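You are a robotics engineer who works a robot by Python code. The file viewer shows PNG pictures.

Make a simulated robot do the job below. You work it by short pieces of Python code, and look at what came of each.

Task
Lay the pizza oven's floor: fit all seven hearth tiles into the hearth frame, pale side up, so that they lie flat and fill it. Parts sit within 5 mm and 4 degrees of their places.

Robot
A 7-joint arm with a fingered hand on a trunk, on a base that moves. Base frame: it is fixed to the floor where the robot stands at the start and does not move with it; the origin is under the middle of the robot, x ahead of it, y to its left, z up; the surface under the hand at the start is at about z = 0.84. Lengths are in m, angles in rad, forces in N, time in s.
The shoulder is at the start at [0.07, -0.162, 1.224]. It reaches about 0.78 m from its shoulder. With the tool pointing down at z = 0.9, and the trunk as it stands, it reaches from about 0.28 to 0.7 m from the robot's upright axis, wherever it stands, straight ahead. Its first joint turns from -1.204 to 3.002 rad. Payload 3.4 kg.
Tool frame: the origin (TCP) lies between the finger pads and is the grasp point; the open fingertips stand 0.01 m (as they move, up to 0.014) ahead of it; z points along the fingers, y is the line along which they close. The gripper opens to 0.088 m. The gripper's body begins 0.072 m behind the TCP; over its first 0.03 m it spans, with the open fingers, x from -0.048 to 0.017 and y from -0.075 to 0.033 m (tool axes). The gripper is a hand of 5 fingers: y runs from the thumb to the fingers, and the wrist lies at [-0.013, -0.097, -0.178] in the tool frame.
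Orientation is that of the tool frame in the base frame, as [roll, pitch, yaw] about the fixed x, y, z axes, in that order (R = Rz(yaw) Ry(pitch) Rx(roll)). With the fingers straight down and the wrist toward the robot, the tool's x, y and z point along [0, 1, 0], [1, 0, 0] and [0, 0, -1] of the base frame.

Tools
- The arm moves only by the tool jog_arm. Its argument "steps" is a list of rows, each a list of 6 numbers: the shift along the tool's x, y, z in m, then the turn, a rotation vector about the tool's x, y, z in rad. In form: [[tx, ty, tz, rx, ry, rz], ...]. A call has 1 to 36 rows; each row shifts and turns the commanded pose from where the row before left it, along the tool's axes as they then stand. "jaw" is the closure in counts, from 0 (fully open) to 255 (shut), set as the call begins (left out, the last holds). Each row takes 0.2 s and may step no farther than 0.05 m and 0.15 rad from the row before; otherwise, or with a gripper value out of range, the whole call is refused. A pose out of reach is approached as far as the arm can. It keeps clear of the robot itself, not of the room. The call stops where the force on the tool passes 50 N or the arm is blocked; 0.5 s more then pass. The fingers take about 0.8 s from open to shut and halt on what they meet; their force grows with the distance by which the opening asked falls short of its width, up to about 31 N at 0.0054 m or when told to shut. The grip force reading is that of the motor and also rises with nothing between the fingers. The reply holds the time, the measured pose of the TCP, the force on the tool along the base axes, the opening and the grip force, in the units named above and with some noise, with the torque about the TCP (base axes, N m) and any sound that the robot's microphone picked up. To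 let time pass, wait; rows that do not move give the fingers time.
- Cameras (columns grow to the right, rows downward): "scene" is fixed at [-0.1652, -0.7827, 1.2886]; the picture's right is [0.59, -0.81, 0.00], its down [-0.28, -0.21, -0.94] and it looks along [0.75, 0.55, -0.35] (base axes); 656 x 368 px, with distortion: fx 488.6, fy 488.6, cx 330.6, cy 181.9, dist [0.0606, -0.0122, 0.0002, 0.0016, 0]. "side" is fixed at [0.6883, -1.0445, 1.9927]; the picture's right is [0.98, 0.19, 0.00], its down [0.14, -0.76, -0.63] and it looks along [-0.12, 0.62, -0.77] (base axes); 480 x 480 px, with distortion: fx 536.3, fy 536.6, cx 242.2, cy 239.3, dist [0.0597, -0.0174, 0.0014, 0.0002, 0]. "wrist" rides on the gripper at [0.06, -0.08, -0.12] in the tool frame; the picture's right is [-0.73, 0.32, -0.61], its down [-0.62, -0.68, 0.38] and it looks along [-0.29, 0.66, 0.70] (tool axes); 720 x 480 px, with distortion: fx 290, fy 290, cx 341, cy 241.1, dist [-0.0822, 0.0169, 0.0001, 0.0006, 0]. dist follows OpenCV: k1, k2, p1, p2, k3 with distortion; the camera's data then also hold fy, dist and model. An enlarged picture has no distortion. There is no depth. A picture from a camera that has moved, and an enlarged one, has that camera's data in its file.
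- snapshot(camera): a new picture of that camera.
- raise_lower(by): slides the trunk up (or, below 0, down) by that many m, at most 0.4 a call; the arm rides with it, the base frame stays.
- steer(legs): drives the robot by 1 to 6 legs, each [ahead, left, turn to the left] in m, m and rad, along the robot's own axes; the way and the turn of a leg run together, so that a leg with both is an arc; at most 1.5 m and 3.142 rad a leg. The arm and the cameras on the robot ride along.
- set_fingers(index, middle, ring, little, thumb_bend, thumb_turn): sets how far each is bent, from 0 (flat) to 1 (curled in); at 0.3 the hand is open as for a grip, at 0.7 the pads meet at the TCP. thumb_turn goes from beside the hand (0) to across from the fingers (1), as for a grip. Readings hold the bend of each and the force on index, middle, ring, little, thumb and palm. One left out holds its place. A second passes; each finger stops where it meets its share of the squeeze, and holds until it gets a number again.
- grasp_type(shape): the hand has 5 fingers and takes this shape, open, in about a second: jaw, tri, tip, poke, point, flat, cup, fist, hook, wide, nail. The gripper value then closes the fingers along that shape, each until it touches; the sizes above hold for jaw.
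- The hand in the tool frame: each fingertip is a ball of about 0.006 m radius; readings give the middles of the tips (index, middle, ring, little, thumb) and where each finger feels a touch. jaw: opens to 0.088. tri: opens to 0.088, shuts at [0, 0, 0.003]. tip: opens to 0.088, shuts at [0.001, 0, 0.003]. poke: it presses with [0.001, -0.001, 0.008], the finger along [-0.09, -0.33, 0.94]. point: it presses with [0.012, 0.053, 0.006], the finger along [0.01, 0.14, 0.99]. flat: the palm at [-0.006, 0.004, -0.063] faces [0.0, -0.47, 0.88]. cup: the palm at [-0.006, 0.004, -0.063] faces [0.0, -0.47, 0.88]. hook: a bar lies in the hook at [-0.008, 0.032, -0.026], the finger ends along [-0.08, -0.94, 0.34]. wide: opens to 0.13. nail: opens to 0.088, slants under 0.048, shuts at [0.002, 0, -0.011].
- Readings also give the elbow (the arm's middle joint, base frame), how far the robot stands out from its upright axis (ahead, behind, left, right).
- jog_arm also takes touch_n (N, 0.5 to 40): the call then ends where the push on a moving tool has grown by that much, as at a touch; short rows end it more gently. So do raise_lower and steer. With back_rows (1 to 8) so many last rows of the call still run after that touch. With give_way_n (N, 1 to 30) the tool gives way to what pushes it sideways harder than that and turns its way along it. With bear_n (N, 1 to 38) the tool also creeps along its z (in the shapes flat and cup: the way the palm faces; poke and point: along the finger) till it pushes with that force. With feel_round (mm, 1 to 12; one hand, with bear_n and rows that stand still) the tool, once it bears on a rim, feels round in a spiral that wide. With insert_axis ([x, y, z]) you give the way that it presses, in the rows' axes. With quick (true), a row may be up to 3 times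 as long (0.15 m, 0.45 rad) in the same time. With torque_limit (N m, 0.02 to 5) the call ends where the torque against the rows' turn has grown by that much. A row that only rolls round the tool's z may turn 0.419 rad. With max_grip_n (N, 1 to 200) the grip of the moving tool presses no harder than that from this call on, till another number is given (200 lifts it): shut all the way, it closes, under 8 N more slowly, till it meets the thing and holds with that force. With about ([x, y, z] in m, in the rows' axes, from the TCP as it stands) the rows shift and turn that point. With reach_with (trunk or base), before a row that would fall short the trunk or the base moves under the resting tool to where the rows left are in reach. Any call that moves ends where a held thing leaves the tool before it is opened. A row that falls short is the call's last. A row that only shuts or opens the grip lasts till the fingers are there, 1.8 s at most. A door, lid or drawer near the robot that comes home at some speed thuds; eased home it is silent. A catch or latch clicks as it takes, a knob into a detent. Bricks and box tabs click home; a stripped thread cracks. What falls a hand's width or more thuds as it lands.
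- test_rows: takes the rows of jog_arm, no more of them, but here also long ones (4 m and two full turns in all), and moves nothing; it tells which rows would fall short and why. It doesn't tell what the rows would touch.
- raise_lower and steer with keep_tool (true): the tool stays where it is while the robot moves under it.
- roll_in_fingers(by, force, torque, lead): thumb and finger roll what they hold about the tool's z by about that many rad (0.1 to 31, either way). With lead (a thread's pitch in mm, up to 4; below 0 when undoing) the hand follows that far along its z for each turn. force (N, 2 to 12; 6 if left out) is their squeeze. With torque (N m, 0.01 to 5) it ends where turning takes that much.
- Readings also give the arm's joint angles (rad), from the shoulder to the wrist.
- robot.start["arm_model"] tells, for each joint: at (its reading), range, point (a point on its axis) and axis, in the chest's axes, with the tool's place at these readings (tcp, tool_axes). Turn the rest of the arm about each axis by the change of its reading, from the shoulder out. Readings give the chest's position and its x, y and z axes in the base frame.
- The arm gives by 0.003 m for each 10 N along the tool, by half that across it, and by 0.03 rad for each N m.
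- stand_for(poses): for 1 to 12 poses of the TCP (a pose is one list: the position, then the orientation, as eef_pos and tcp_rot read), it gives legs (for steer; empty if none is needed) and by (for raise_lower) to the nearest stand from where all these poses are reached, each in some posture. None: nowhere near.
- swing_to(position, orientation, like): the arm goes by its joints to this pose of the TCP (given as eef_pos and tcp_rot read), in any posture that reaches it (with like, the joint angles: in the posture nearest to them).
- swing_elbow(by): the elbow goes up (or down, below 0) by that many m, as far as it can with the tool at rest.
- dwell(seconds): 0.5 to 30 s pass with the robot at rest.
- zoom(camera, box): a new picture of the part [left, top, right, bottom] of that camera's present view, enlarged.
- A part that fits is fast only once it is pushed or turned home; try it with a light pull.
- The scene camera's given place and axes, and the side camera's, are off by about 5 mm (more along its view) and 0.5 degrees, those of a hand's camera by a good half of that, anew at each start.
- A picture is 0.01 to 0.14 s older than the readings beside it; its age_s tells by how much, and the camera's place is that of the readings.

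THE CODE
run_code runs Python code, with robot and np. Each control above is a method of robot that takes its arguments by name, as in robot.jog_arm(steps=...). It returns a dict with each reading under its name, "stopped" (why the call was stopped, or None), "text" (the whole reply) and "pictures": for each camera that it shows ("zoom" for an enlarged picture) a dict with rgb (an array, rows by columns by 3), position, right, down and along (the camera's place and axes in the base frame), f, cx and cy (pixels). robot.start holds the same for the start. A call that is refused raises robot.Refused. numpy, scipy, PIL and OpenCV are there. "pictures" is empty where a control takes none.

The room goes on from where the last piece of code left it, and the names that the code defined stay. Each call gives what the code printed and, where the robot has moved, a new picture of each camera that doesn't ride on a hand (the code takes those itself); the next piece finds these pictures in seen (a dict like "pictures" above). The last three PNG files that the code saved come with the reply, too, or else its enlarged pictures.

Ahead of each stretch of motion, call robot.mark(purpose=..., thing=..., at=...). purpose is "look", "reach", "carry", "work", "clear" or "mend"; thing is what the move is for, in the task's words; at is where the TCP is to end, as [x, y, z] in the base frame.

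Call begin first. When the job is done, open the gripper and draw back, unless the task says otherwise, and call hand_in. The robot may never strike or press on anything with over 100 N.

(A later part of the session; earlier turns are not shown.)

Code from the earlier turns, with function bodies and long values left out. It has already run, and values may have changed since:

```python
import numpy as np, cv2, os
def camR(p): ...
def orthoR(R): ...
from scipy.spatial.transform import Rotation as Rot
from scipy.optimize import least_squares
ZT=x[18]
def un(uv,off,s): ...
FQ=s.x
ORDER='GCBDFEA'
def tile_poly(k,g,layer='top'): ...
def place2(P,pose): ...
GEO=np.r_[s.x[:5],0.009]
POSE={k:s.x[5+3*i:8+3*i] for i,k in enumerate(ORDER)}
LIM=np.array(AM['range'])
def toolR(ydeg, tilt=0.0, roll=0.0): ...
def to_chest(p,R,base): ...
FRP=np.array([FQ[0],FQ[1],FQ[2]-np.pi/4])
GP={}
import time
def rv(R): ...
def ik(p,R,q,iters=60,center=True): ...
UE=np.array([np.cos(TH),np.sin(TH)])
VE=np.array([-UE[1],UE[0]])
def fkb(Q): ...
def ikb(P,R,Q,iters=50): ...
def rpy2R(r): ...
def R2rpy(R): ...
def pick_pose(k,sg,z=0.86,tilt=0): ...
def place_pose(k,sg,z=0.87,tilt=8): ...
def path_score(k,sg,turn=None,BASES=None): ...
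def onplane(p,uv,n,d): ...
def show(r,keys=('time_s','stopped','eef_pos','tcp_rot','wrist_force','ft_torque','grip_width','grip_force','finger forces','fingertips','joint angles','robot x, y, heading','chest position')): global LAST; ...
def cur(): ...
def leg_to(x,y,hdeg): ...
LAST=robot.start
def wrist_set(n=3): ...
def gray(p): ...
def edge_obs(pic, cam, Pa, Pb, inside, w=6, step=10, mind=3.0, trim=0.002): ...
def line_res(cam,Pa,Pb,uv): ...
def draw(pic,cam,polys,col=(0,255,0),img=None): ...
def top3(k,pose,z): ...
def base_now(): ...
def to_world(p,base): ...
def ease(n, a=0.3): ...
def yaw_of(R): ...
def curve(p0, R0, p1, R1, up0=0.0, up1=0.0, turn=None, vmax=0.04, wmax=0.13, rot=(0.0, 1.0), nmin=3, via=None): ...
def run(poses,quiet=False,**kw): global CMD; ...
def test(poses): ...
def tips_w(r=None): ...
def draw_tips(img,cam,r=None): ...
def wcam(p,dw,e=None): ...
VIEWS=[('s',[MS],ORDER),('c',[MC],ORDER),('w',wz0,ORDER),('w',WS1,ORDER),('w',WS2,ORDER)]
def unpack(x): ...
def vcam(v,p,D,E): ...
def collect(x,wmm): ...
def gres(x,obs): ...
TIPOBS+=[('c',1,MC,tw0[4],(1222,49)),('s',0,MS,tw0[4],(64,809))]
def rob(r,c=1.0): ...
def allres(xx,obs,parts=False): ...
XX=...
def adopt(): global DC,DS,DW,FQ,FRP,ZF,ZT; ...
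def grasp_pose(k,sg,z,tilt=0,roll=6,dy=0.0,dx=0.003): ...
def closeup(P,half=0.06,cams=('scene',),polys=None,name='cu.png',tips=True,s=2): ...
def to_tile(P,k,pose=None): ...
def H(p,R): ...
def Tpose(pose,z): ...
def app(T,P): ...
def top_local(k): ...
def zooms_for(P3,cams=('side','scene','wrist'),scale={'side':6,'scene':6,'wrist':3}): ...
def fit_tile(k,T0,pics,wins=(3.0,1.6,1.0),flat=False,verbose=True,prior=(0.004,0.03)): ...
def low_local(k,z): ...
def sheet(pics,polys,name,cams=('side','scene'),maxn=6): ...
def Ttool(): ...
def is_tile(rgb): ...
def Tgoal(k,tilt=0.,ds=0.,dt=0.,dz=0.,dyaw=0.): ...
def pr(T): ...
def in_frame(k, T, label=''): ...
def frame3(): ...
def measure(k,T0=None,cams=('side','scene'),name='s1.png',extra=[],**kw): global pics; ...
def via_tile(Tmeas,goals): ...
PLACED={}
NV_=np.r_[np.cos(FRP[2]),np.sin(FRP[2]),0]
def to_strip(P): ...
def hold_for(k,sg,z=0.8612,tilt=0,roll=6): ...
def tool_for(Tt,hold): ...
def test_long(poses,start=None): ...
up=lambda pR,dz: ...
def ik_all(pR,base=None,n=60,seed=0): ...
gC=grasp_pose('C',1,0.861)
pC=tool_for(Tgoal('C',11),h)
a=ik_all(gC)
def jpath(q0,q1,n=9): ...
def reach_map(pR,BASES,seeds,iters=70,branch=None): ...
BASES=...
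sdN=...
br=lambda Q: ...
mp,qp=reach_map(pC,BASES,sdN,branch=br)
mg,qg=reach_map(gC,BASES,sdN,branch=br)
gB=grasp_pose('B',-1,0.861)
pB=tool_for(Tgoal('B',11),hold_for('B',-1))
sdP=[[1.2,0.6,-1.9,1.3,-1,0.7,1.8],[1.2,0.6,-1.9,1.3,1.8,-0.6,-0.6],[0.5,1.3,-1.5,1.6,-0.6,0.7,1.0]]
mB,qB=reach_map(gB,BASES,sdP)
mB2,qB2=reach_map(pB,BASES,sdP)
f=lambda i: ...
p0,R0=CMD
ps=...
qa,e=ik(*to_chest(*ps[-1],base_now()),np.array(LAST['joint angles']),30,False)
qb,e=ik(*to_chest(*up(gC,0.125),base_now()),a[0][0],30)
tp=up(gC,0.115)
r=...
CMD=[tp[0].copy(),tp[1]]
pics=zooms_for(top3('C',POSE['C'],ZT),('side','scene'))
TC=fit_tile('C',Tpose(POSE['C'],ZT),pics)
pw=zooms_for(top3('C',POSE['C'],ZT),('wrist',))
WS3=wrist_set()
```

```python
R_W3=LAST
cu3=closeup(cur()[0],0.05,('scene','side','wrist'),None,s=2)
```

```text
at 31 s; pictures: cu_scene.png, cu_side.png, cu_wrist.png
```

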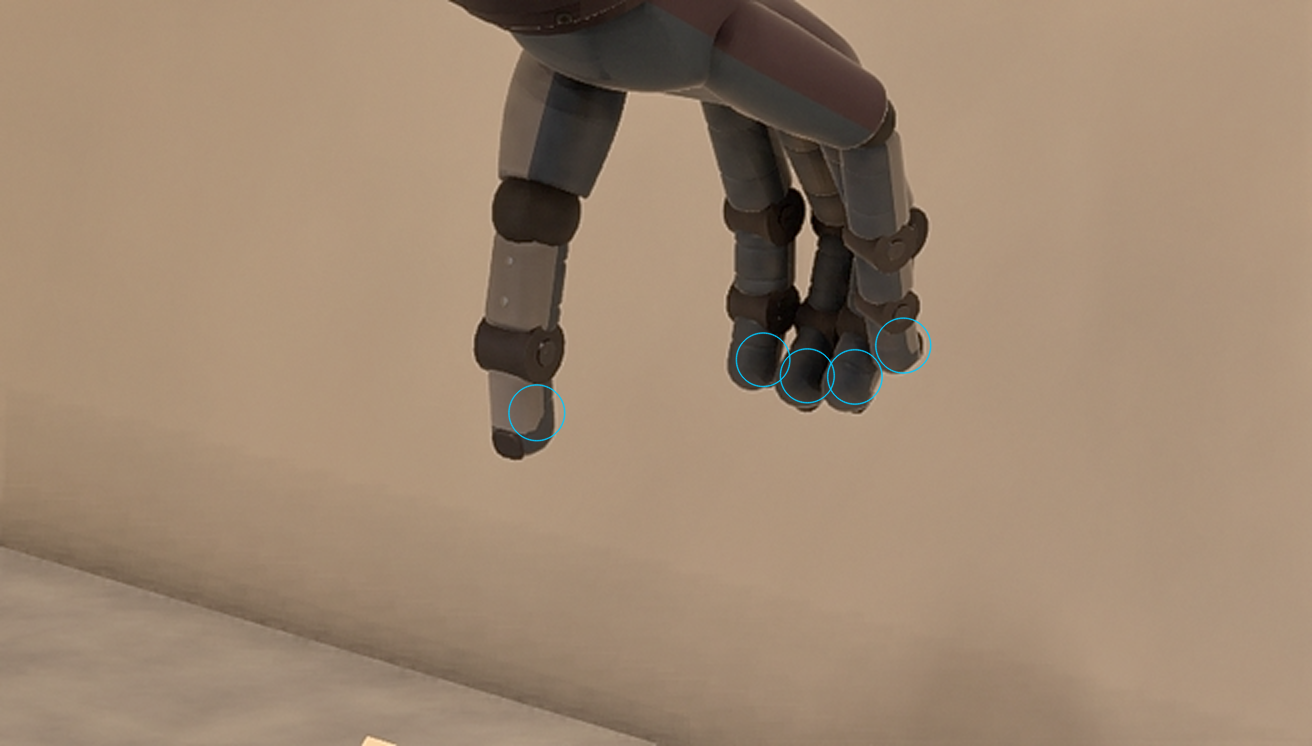

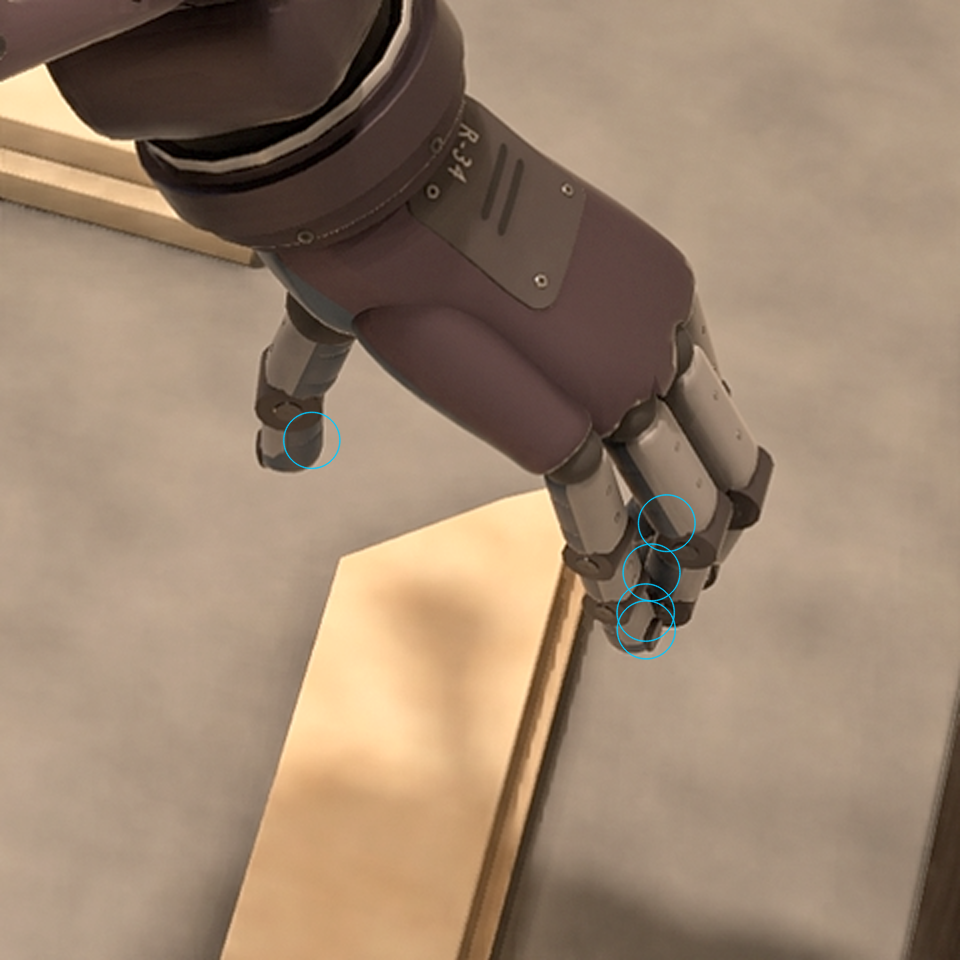

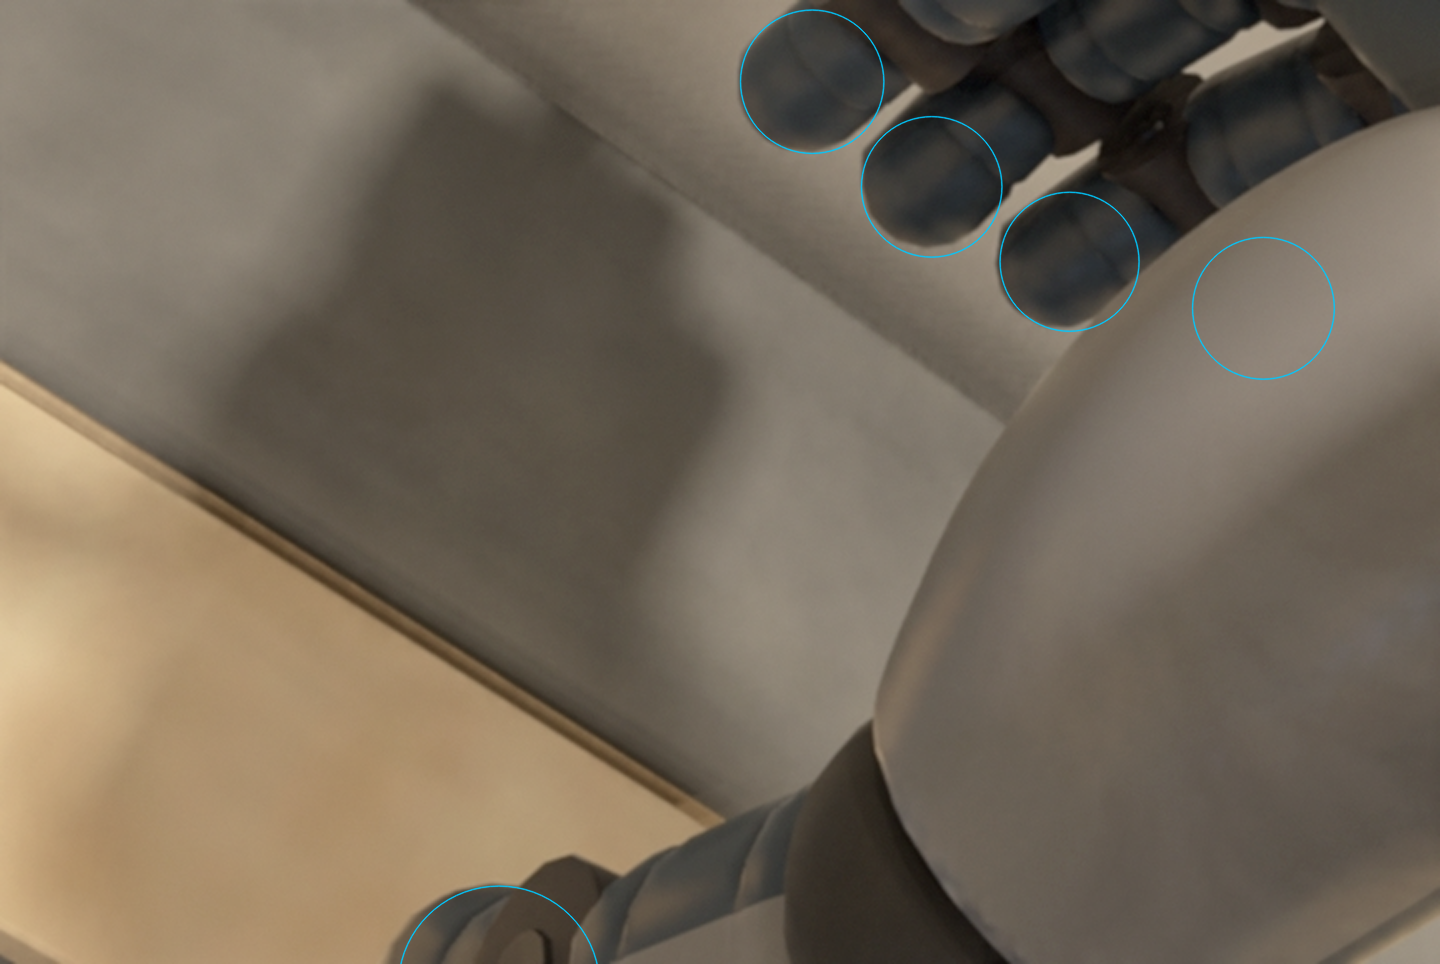

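```python
tw3=tips_w(R_W3)
VIEWS.append(('w',WS3,'CBDFEA'))
TIPOBS+=[('c',1,cu3[0],tw3[i],un(uv,(0,0),2)) for i,uv in enumerate([(754,364),(803,383),(850,386),(899,349),(523,425)])]
TIPOBS+=[('s',0,cu3[1],tw3[i],un(uv,(0,0),2)) for i,uv in ((4,(292,443)),(3,(631,627)))]
TIPOBS+=[('w',5,cu3[2],tw3[i],un(uv,(0,0),2)) for i,uv in enumerate([(808,84),(928,180),(1064,261)])]
XX0=XX.copy()
E6=np.zeros(6); Rc=orthoR(camR(WS3[0])); E6[:3]=Rc@np.array([-0.003,0,0])
XX=np.r_[XX0[:-9],E6,XX0[-9:]]
t0=time.time()
obs=collect(XX[:-9],1.5)
for it in range(2):
    s=least_squares(allres,XX,args=(obs,),x_scale=0.001,max_nfev=25); XX=s.x
    D,z,g,PO,E=unpack(XX[:-9]); print(len(obs),D,z,g*1000,time.time()-t0)
    if it==0: obs=collect(XX[:-9],1.2)
print(E); print(allres(XX,obs,True)[0].T); print(XX[-9:],np.degrees(XX[-7]))
for k in ORDER: print(k,place2(GP[k],PO[k])-place2(GP[k],POSE[k]),np.degrees(PO[k][2]-POSE[k][2]))
```

```text
155 {'s': array([ 0.0039,  0.0027, -0.0008,  0.0029, -0.0011, -0.0034]), 'c': array([ 0.0024, -0.0068,  0.0065, -0.0014, -0.0036, -0.0066]), 'w': array([-0.0008, -0.0027,  0.0047,  0.0001, -0.0034,  0.0002])} 0.8622387458439628 [ 159.5234   39.8211 -195.9942   50.3129    0.973 ] 26.2060329914093
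154 {'s': array([ 0.0035,  0.003 , -0.0006,  0.0026, -0.0014, -0.0034]), 'c': array([ 0.0025, -0.0068,  0.0066, -0.0015, -0.0035, -0.0067]), 'w': array([-0.0007, -0.0027,  0.0048,  0.0001, -0.0031, -0.0007])} 0.8622404421468627 [ 159.4881   39.8153 -195.9479   50.3021    0.9785] 73.7761721611023
[[-0.     -0.      0.     -0.      0.     -0.    ]
 [-0.      0.     -0.     -0.      0.      0.    ]
 [ 0.0002 -0.0004 -0.0001 -0.0013 -0.0003  0.0013]
 [ 0.0002  0.0001  0.0006  0.0001 -0.0013  0.0003]
 [-0.0004 -0.0001 -0.0002  0.0008  0.0003  0.0007]
 [-0.0002  0.0002 -0.0003  0.0004  0.0009 -0.0024]]
[[-0.4267  0.103  -0.2229  0.3312  0.0967 -0.4239  0.8367 -0.6984 -0.3676  1.0685 -0.8427  0.35   -0.7149 -0.5786 -0.7152  1.5405  1.1699 -0.006
   0.1058  0.0691  0.209 ]
 [-0.1773 -0.9868  0.1854 -0.4873  0.671  -0.8497  0.5946  0.8774 -0.5881  1.2858  2.6496 -0.0078 -0.6715 -1.0905  0.1618 -1.6663 -0.3743  0.5246
  -0.2023  0.46   -0.1714]]
[ 0.5826 -0.0987 -0.1737  0.1607  0.1606  0.0403  0.0043  0.8449  0.8574] -9.95459130862726
G [-0.0001 -0.0006] -0.1449248476326398
C [0.0033 0.0003] -0.1362350394246727
B [0.0032 0.0015] -0.16802975471592707
D [ 0.0013 -0.0008] -0.20553373771134667
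F [0.0004 0.0001] -0.2013501083209853
E [0.0006 0.0001] -0.18134333101154057
A [0.0032 0.0025] -0.2225382566880615
at 31 s; pictures: none, as the robot has not moved
```

```python
adopt(); ZF=FQ[7]+0.0012
NV_=np.r_[np.cos(FRP[2]),np.sin(FRP[2]),0]; TV_=np.r_[-NV_[1],NV_[0],0]
PLACED['G']=measure('G',Tgoal('G',ds=-0.001),extra=frame3(),flat=False,name='/tmp/g.png')
gC=grasp_pose('C',1,0.8617,tilt=-1,dy=-0.001)
CMD=list(cur())
ps=curve(*CMD,*gC,up1=0.05,vmax=0.03); ps=ps[:-1]+[up(gC,0.0008),gC]; test(ps)
r=run(ps)
def tool_view(k,T0):
    pw=zooms_for(app(T0,top_local(k)),('wrist',)); T=fit_tile(k,T0,pw,wins=(4,2,1.2),prior=(0.003,0.003))
    print('tips in tile frame (s from faces, z from top) mm'); P=tile_poly(k,GEO); q=app(np.linalg.inv(T),tips_w())
    print(np.c_[np.where(q[:,0]>GP[k][0],q[:,0]-P[:,0].max(),P[:,0].min()-q[:,0]),q[:,1]-GP[k][1],q[:,2]].T.round(4)*1000); return T
Tw=tool_view('C',Tpose(POSE['C'],ZT))
cu=closeup(cur()[0],0.06,('scene','side','wrist'),[top3('C',POSE['C'],ZT)])
```

```text
G shift mm [-0.14  0.02  0.22] turn deg [0.12 0.13 0.  ] sd [0.14 0.23 0.13] [0.1  0.21 0.12]
   side 22 median |res| mm 0.02 edges [0, 2, 3]
   scene 51 median |res| mm 0.02 edges [0, 1, 2, 3]
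 G low edge off (s,t,z) mm [-1.18  0.07  0.15] pitch/tilt/yaw deg [0.12 0.13 0.  ]
7 max step 0.025 0.005 every row is in reach
time_s 33.0
stopped None
eef_pos [0.8796, -0.0608, 0.8598]
tcp_rot [3.121, -0.103, 1.393]
wrist_force [-1.0, 0.5, 0.2]
ft_torque [-0.04, 0.02, -0.01]
grip_width 0.0619
grip_force 0.1
finger forces [0.0, 0.0, 0.0, 0.1, 0.1, 0.1]
fingertips [[0.0048, 0.0382, 0.0039], [-0.0093, 0.0377, 0.0035], [-0.0227, 0.0384, 0.0], [-0.0354, 0.0388, -0.0108], [0.0003, -0.0372, 0.0013]]
joint angles [1.433, 0.309, -2.075, 0.949, -2.138, 0.778, -1.548]
robot x, y, heading [0.1887, -0.1062, 0.264]
chest position [0.1933, -0.1043, 1.2143]
* joints allow a turn about the tool's z of [0.524, -0.524]
rows 7 err mm [-0.9  0.3 -1.9] err deg [-0.13 -0.15 -0.29]
C shift mm [-1.55  0.32  0.22] turn deg [ 0.04 -0.   -0.06] sd [0.27 0.39 0.45] [0.16 0.17 0.14]
   wrist 193 median |res| mm 0.04 edges [0, 1, 2, 3, 4]
tips in tile frame (s from faces, z from top) mm
[[ 13.3  12.7  13.3  13.5  12.9]
 [  7.9  -6.2 -19.9 -33.6   3.4]
 [ -5.3  -6.3  -4.2   5.3  -4.7]]
at 33 s; pictures: scene, side, cu_scene.png, cu_side.png, cu_wrist.png
```

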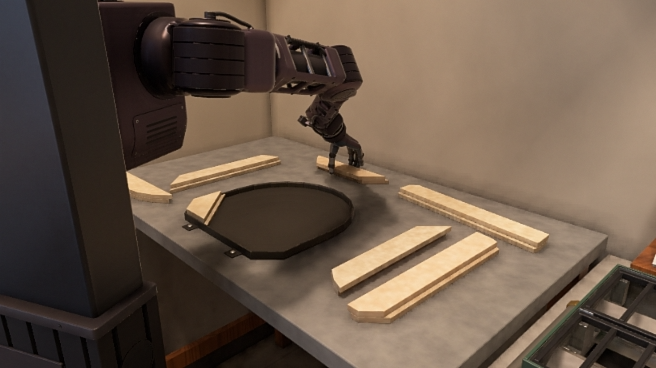

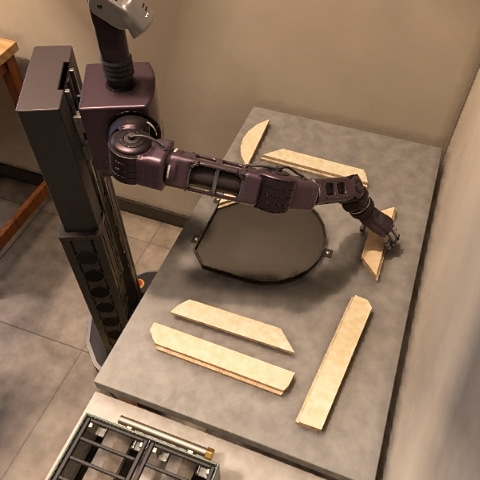

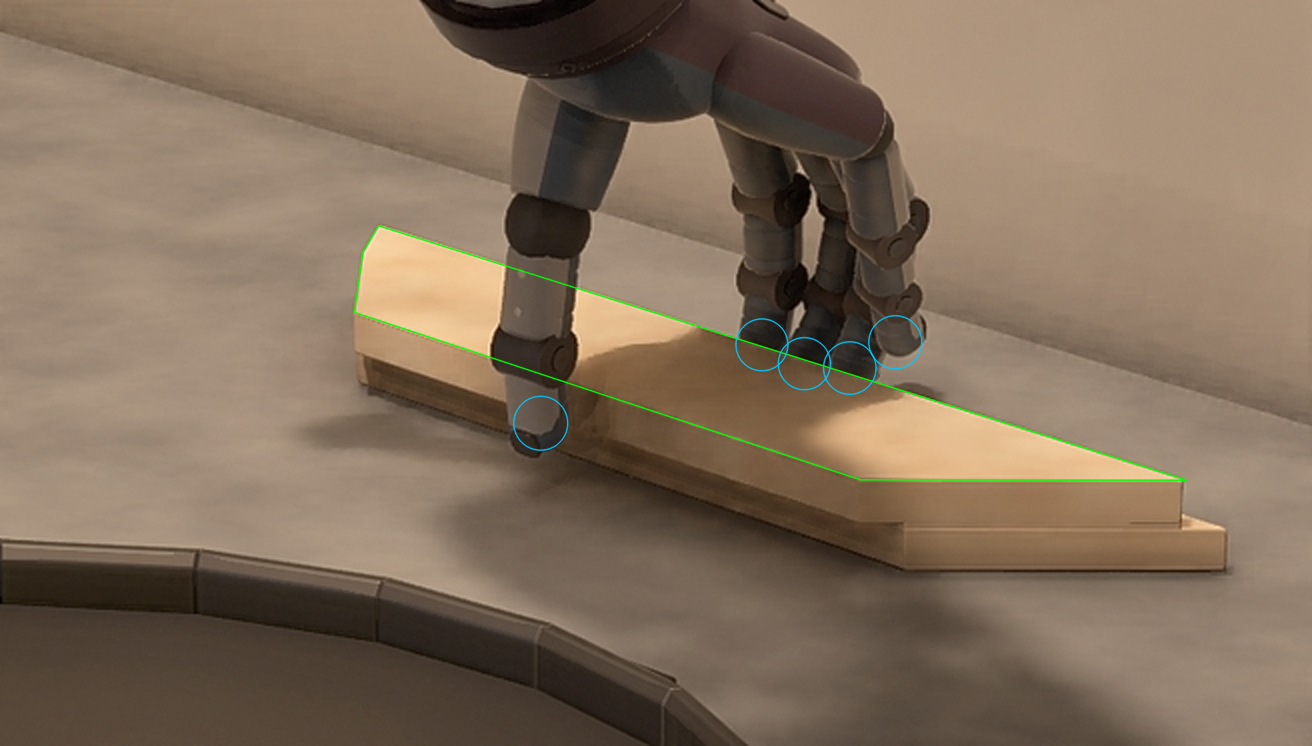

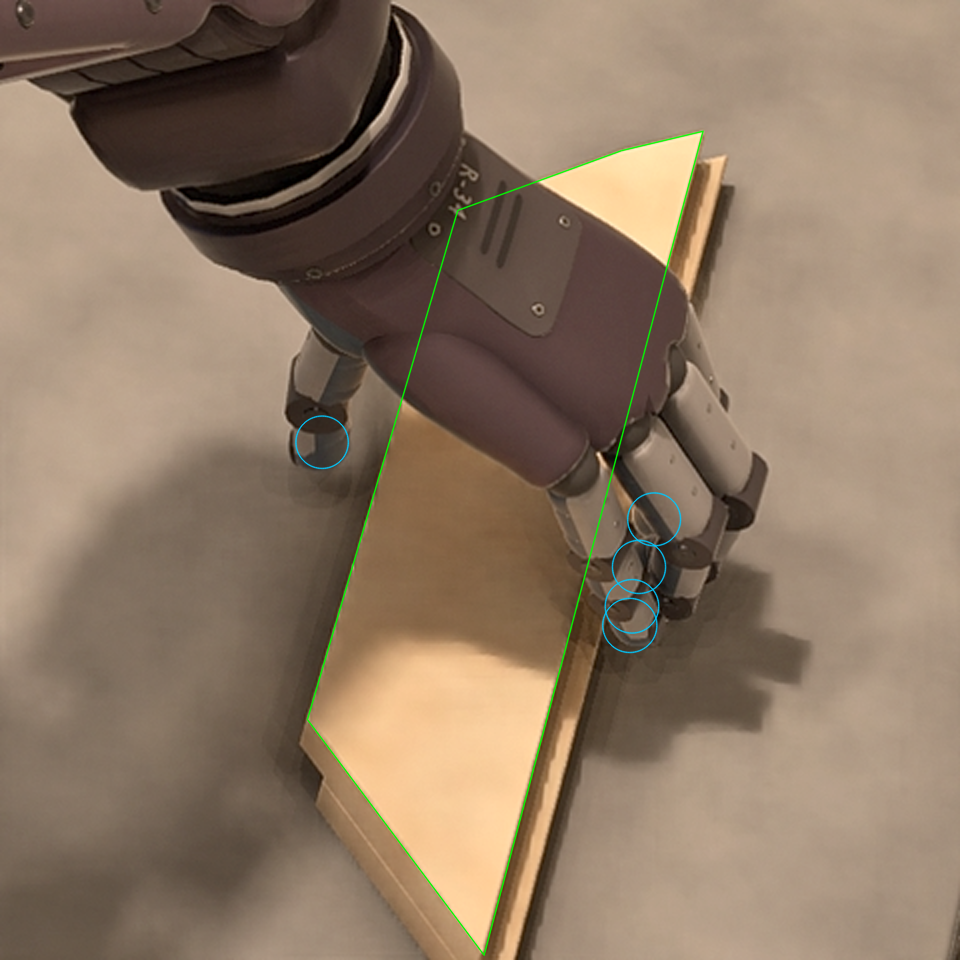

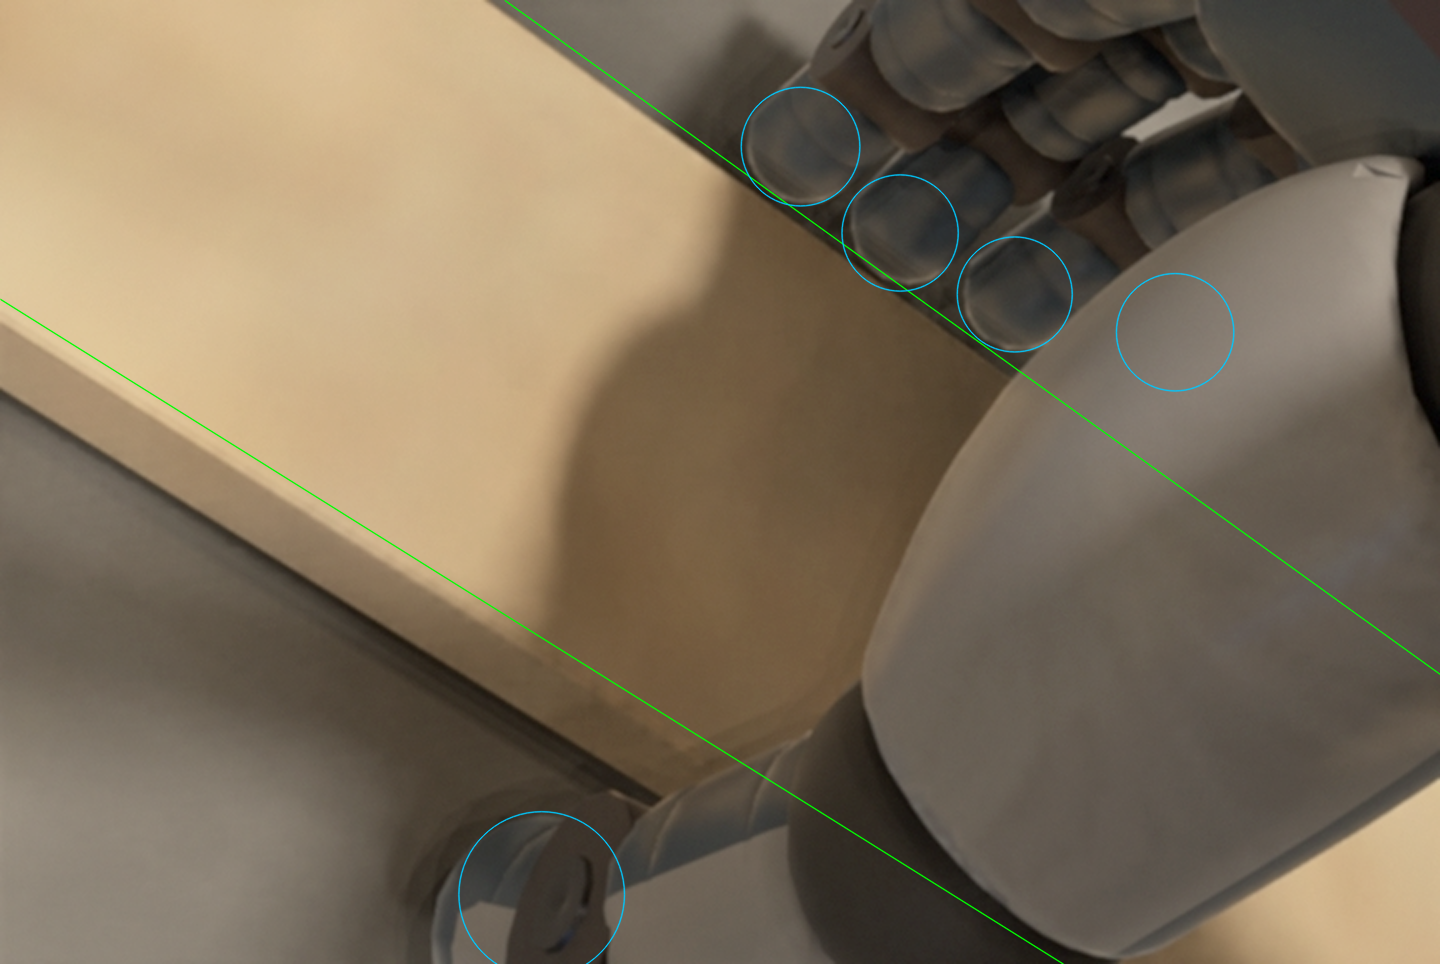

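```python
ws=robot.start['pictures']['wrist']; Tt0=H(np.array(robot.start['eef_pos']),rpy2R(robot.start['tcp_rot']))
TTC=np.linalg.inv(Tt0)@H(ws['position'],orthoR(camR(ws)).T); print(TTC)
wn=robot.snapshot(camera='wrist')['pictures']['wrist']; print(np.linalg.inv(Ttool())@H(wn['position'],orthoR(camR(wn)).T))
tgt=up(CMD,0.0018)
r=run([tgt,tgt],quiet=True)
r=run([tgt]*4,jaw=255)
```

```text
[[-0.7275 -0.6217 -0.2902  0.0593]
 [ 0.3214 -0.6825  0.6564 -0.0806]
 [-0.6062  0.3843  0.6963 -0.1198]
 [ 0.      0.      0.      1.    ]]
[[-0.7262 -0.6239 -0.2889  0.0591]
 [ 0.3236 -0.681   0.6569 -0.081 ]
 [-0.6066  0.3835  0.6964 -0.1214]
 [ 0.      0.      0.      1.    ]]
time_s 33.5
stopped None
eef_pos [0.8792, -0.0617, 0.8634]
wrist_force [0.0, 0.1, -0.7]
grip_width 0.0619
joint angles [1.438, 0.312, -2.075, 0.96, -2.138, 0.782, -1.545]
* joints allow a turn about the tool's z of [0.524, -0.524]
rows 2 err mm [-1.3 -0.6 -0.1] err deg [-0.15 -0.27 -0.3 ]
time_s 35.3
stopped None
eef_pos [0.879, -0.0616, 0.8634]
tcp_rot [3.122, -0.104, 1.397]
wrist_force [-1.5, 1.0, 0.4]
ft_torque [0.08, 0.03, 0.08]
grip_width 0.0368
grip_force 31.0
finger forces [15.4, 8.8, 4.0, 0.0, 28.8, 0.1]
fingertips [[0.005, 0.0291, 0.0033], [-0.0092, 0.0293, 0.0031], [-0.0231, 0.0295, -0.0001], [-0.0356, 0.0246, -0.0101], [-0.0003, -0.0264, 0.0016]]
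joint angles [1.438, 0.314, -2.075, 0.96, -2.136, 0.78, -1.55]
robot x, y, heading [0.1887, -0.1062, 0.264]
chest position [0.1932, -0.1043, 1.2143]
* mean force [0.1, 0.02, 0.15]
* touch [[0.0049, 0.0262, 0.0029], [-0.0093, 0.0259, 0.0025], [-0.0234, 0.0255, 0.0005], None, [-0.0004, -0.0229, 0.0022]]
* joints allow a turn about the tool's z of [0.524, -0.524]
rows 4 err mm [-1.5 -0.5 -0.1] err deg [-0.06 -0.11 -0.05]
at 35 s; pictures: scene, side
```

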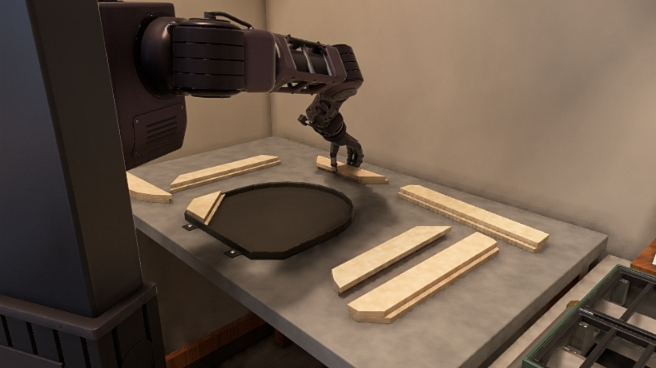

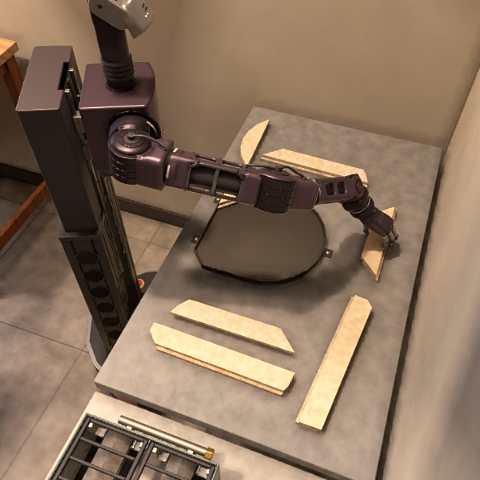

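```python
def tool_now():
    # the tool's pose from a fresh wrist picture's data (a mean of a few)
    Ts=[]
    for i in range(3):
        w=robot.snapshot(camera='wrist')['pictures']['wrist']; Ts.append(H(w['position'],orthoR(camR(w)).T)@np.linalg.inv(TTC))
    T=np.mean(Ts,0); T[:3,:3]=orthoR(T[:3,:3]); return T,np.array([t[:3,3] for t in Ts])
Tn,pp_=tool_now(); print(pp_)
def tool_view(k,T0):
    pw=zooms_for(app(T0,top_local(k)),('wrist',)); T=fit_tile(k,T0,pw,wins=(4,2,1.2),prior=(0.003,0.003))
    Tt=H(pw[0]['position'],orthoR(camR(pw[0])).T)@np.linalg.inv(TTC)
    print('tool',Tt[:3,3],'tips in tile frame (s from faces, t, z from top) mm'); P=tile_poly(k,GEO); q=app(np.linalg.inv(T)@Tt,np.array(LAST['fingertips']))
    print(np.c_[np.where(q[:,0]>GP[k][0],q[:,0]-P[:,0].max(),P[:,0].min()-q[:,0]),q[:,1]-GP[k][1],q[:,2]].T.round(4)*1000); return T,Tt
Tw,Tt=tool_view('C',Tpose(POSE['C'],ZT))
print(app(np.linalg.inv(Tw)@Tt,np.array([t for t in LAST['touch'] if t])).round(4))
cu=closeup(cur()[0],0.05,('scene','wrist'),[top3('C',POSE['C'],ZT)],tips=False)
```

```text
[[ 0.8797 -0.0613  0.8633]
 [ 0.8797 -0.0613  0.8633]
 [ 0.8797 -0.0613  0.8633]]
C shift mm [-0.72  0.42 -0.17] turn deg [ 0.02  0.   -0.04] sd [0.28 0.39 0.45] [0.16 0.17 0.15]
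   wrist 179 median |res| mm 0.03 edges [0, 1, 2, 3, 4]
tool [ 0.8797 -0.0613  0.8633] tips in tile frame (s from faces, t, z from top) mm
[[  3.5   3.7   3.9  -1.1   2.7]
 [  7.7  -6.5 -20.6 -34.1   2.1]
 [ -1.   -2.2  -0.4   8.2  -0.9]]
[[-0.0952  0.007  -0.0007]
 [-0.0955 -0.0072 -0.0017]
 [-0.0959 -0.0214 -0.0011]
 [-0.1443  0.0015 -0.0014]]
at 35 s; pictures: cu_scene.png, cu_wrist.png
```

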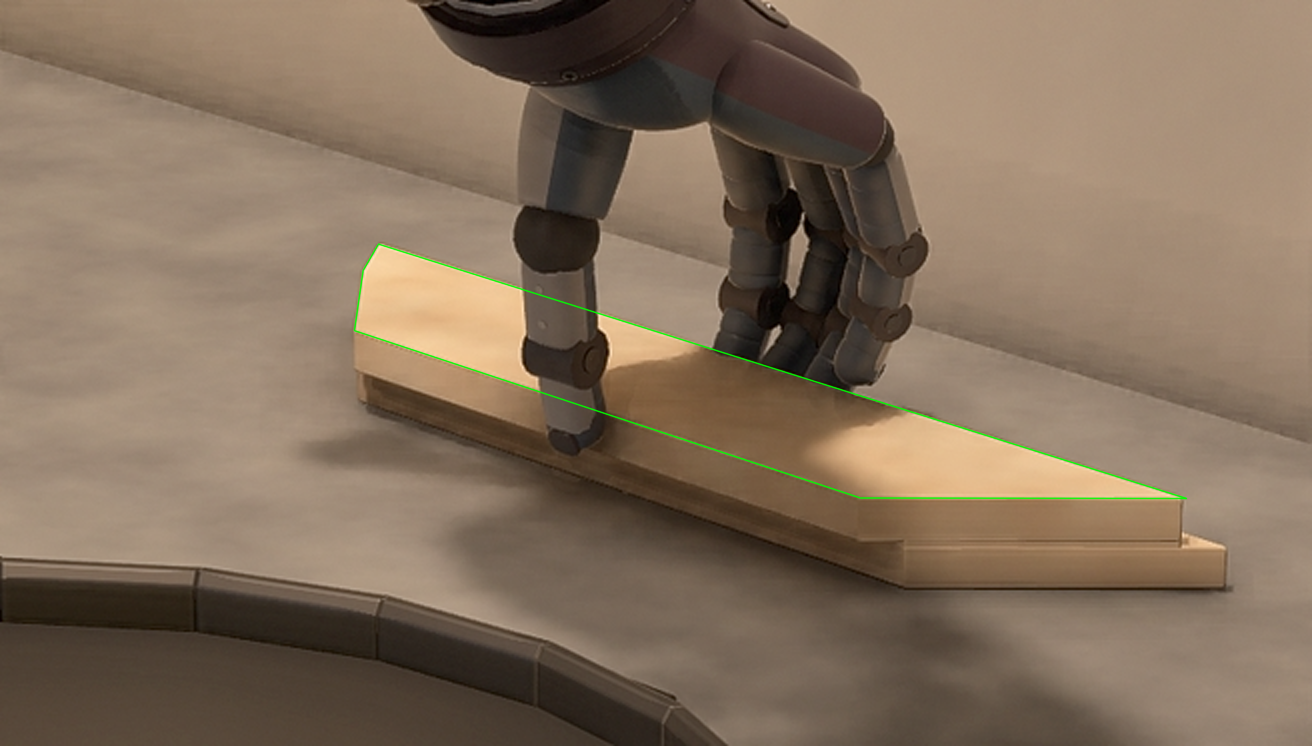

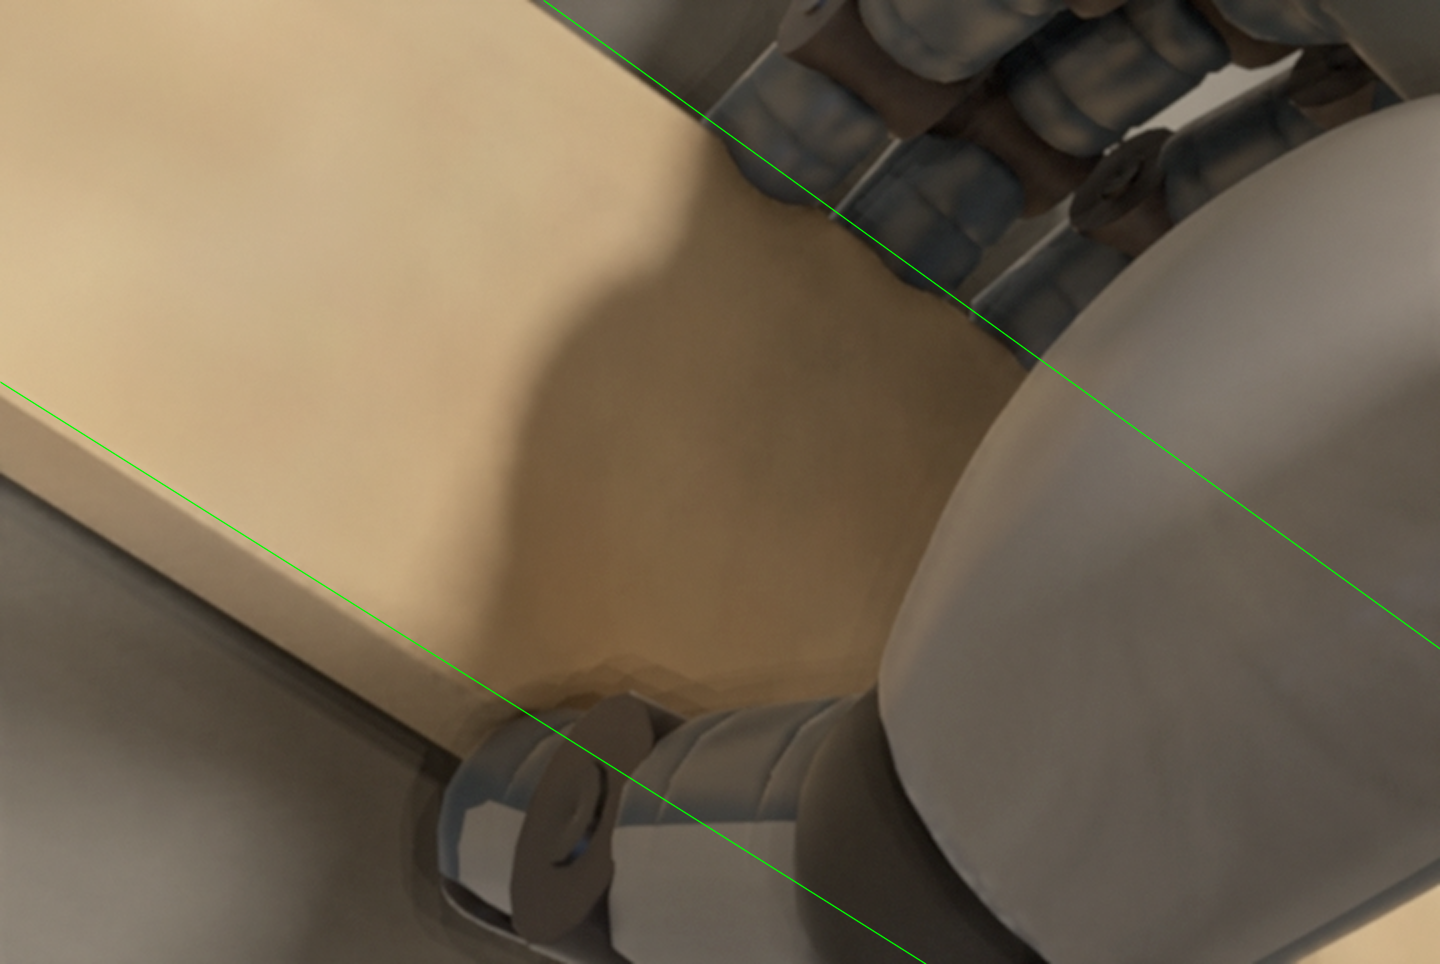

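```python
robot.mark(purpose='mend',thing='second hearth tile: deeper grip',at=[0.8797,-0.0613,0.861])
tgt=up(CMD,-0.0025)
r=run([tuple(CMD),tgt,tgt],quiet=True,jaw=88)
print(tool_now()[0][:3,3], r['fingertips'], r['finger forces'])
r=run([tgt]*4,jaw=255)
Tw,Tt=tool_view('C',Tpose(POSE['C'],ZT))
print(app(np.linalg.inv(Tw)@Tt,np.array([t for t in LAST['touch'] if t])).round(4))
```

```text
time_s 36.9
stopped None
eef_pos [0.8802, -0.0609, 0.8606]
wrist_force [0.3, 0.2, -0.8]
grip_width 0.0566
joint angles [1.433, 0.307, -2.075, 0.948, -2.136, 0.777, -1.55]
* joints allow a turn about the tool's z of [0.524, -0.524]
rows 3 err mm [-0.3  0.2 -0.4] err deg [-0.17 -0.09 -0.28]
[ 0.8809 -0.0619  0.8621] [[0.0056, 0.0352, 0.0029], [-0.0085, 0.0353, 0.0025], [-0.0228, 0.0344, -0.0004], [-0.0366, 0.0362, -0.0109], [-0.0003, -0.0364, 0.001]] [0.1, 0.0, 0.0, 0.0, 0.0, 0.1]
time_s 38.5
stopped None
eef_pos [0.8799, -0.0611, 0.8609]
tcp_rot [3.12, -0.103, 1.398]
wrist_force [-0.3, -0.1, -0.6]
ft_torque [0.01, 0.02, 0.17]
grip_width 0.0385
grip_force 31.0
finger forces [15.6, 9.7, 4.3, 0.0, 30.0, 0.0]
fingertips [[0.0045, 0.028, 0.0025], [-0.0083, 0.0314, 0.0035], [-0.0232, 0.0286, -0.0003], [-0.0356, 0.0247, -0.01], [0.0001, -0.0275, 0.0033]]
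joint angles [1.433, 0.311, -2.075, 0.949, -2.136, 0.775, -1.552]
robot x, y, heading [0.1887, -0.1062, 0.264]
chest position [0.1931, -0.1044, 1.2143]
* mean force [0.43, -0.32, 0.03]
* touch [[0.0051, 0.0246, 0.0026], [-0.0111, 0.0318, 0.0102], [-0.0227, 0.0246, 0.0004], None, [-0.0004, -0.0244, 0.0027]]
* joints allow a turn about the tool's z of [0.524, -0.524]
rows 4 err mm [-0.6  0.  -0.1] err deg [-0.14 -0.21 -0.01]
C shift mm [-0.51  0.42 -0.31] turn deg [ 0.04  0.   -0.08] sd [0.28 0.4  0.45] [0.16 0.17 0.15]
   wrist 183 median |res| mm 0.07 edges [0, 1, 2, 3, 4]
tool [ 0.8806 -0.0612  0.8613] tips in tile frame (s from faces, t, z from top) mm
[[  3.    6.5   3.6  -0.4   3.1]
 [  7.3  -5.3 -20.5 -33.8   3. ]
 [ -2.1  -4.3  -2.1   6.3  -4.5]]
[[-0.0962  0.0073 -0.0022]
 [-0.0888 -0.008  -0.0112]
 [-0.0962 -0.0206 -0.0028]
 [-0.1452  0.0018 -0.0039]]
at 39 s; pictures: scene, side, 239_zoom.png, 240_zoom.png, 241_zoom.png
```

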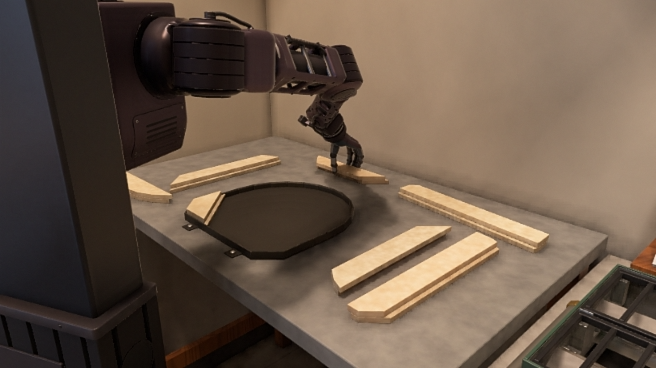

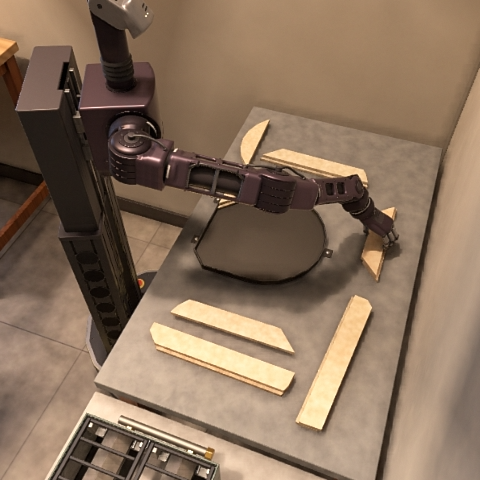

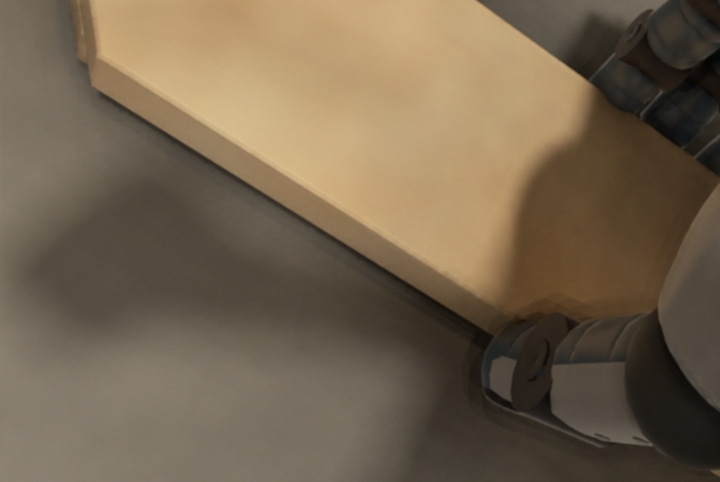

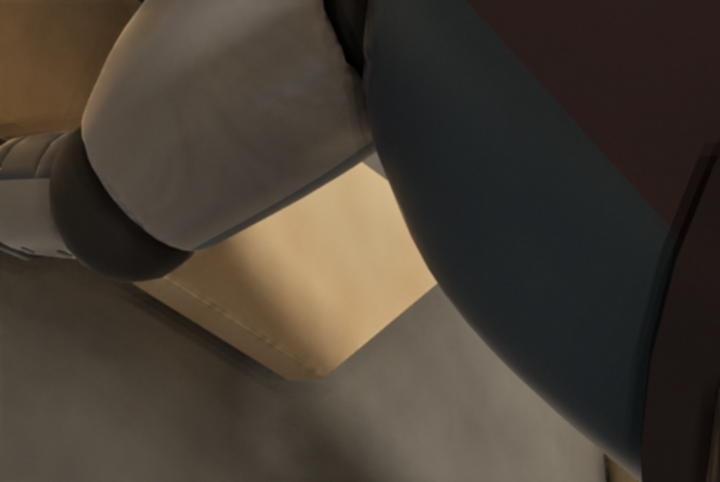

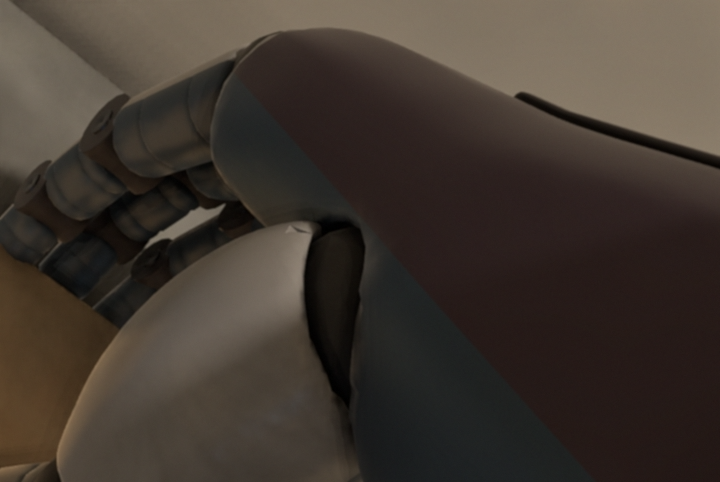

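```python
HOLD=np.linalg.inv(Tt)@Tpose(POSE['C'],ZT)
robot.mark(purpose='carry',thing='second hearth tile',at=[float(v) for v in tool_for(Tgoal('C',11),HOLD)[0]])
p0,R0=CMD
r=run([(p0+[0,0,dz],R0) for dz in (0.002,0.007,0.013,0.017)])
def measure(k,T0=None,cams=('side','scene'),name='s1.png',extra=[],**kw):
    global pics,TTOOL
    TTOOL=tool_now()[0]
    T0=TTOOL@HOLD if T0 is None else T0
    pics=zooms_for(app(T0,top_local(k)),cams); T=fit_tile(k,T0,pics,**kw)
    sheet(pics,[app(T,top_local(k))]+extra,name,cams); in_frame(k,T); return T
T1=measure('C',wins=(5,3,1.6,1.0))
```

```text
time_s 39.7
stopped None
eef_pos [0.8802, -0.0625, 0.878]
tcp_rot [3.123, -0.103, 1.393]
wrist_force [-1.0, -1.1, -4.5]
ft_torque [0.0, 0.06, -0.03]
grip_width 0.0375
grip_force 30.9
finger forces [16.2, 9.4, 3.7, 0.0, 29.3, 0.0]
fingertips [[0.0045, 0.028, 0.0025], [-0.0101, 0.0323, 0.0047], [-0.0236, 0.0278, -0.0001], [-0.0356, 0.0247, -0.01], [0.0016, -0.0269, 0.0031]]
joint angles [1.473, 0.333, -2.07, 1.007, -2.129, 0.81, -1.548]
robot x, y, heading [0.1887, -0.1062, 0.264]
chest position [0.1925, -0.1061, 1.2136]
* touch [[0.0058, 0.0253, 0.0032], [-0.0089, 0.0318, 0.0104], [-0.023, 0.0252, 0.0003], None, [0.0025, -0.0238, 0.003]]
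* joints allow a turn about the tool's z of [0.698, -0.524]
rows 4 err mm [-0.3 -1.4 -0. ] err deg [-0.11 -0.04 -0.28]
C shift mm [ 1.23  1.19 -0.88] turn deg [-1.09 -0.29 -2.45] sd [0.06 0.14 0.08] [0.04 0.18 0.04]
   side 91 median |res| mm 0.05 edges [0, 1, 2, 3, 4]
   scene 51 median |res| mm 0.06 edges [0, 1, 2, 3, 4]
 C low edge off (s,t,z) mm [255.04 286.45  12.73] pitch/tilt/yaw deg [-1.04 -0.19 42.45]
at 40 s; pictures: scene, side, s1.png
```

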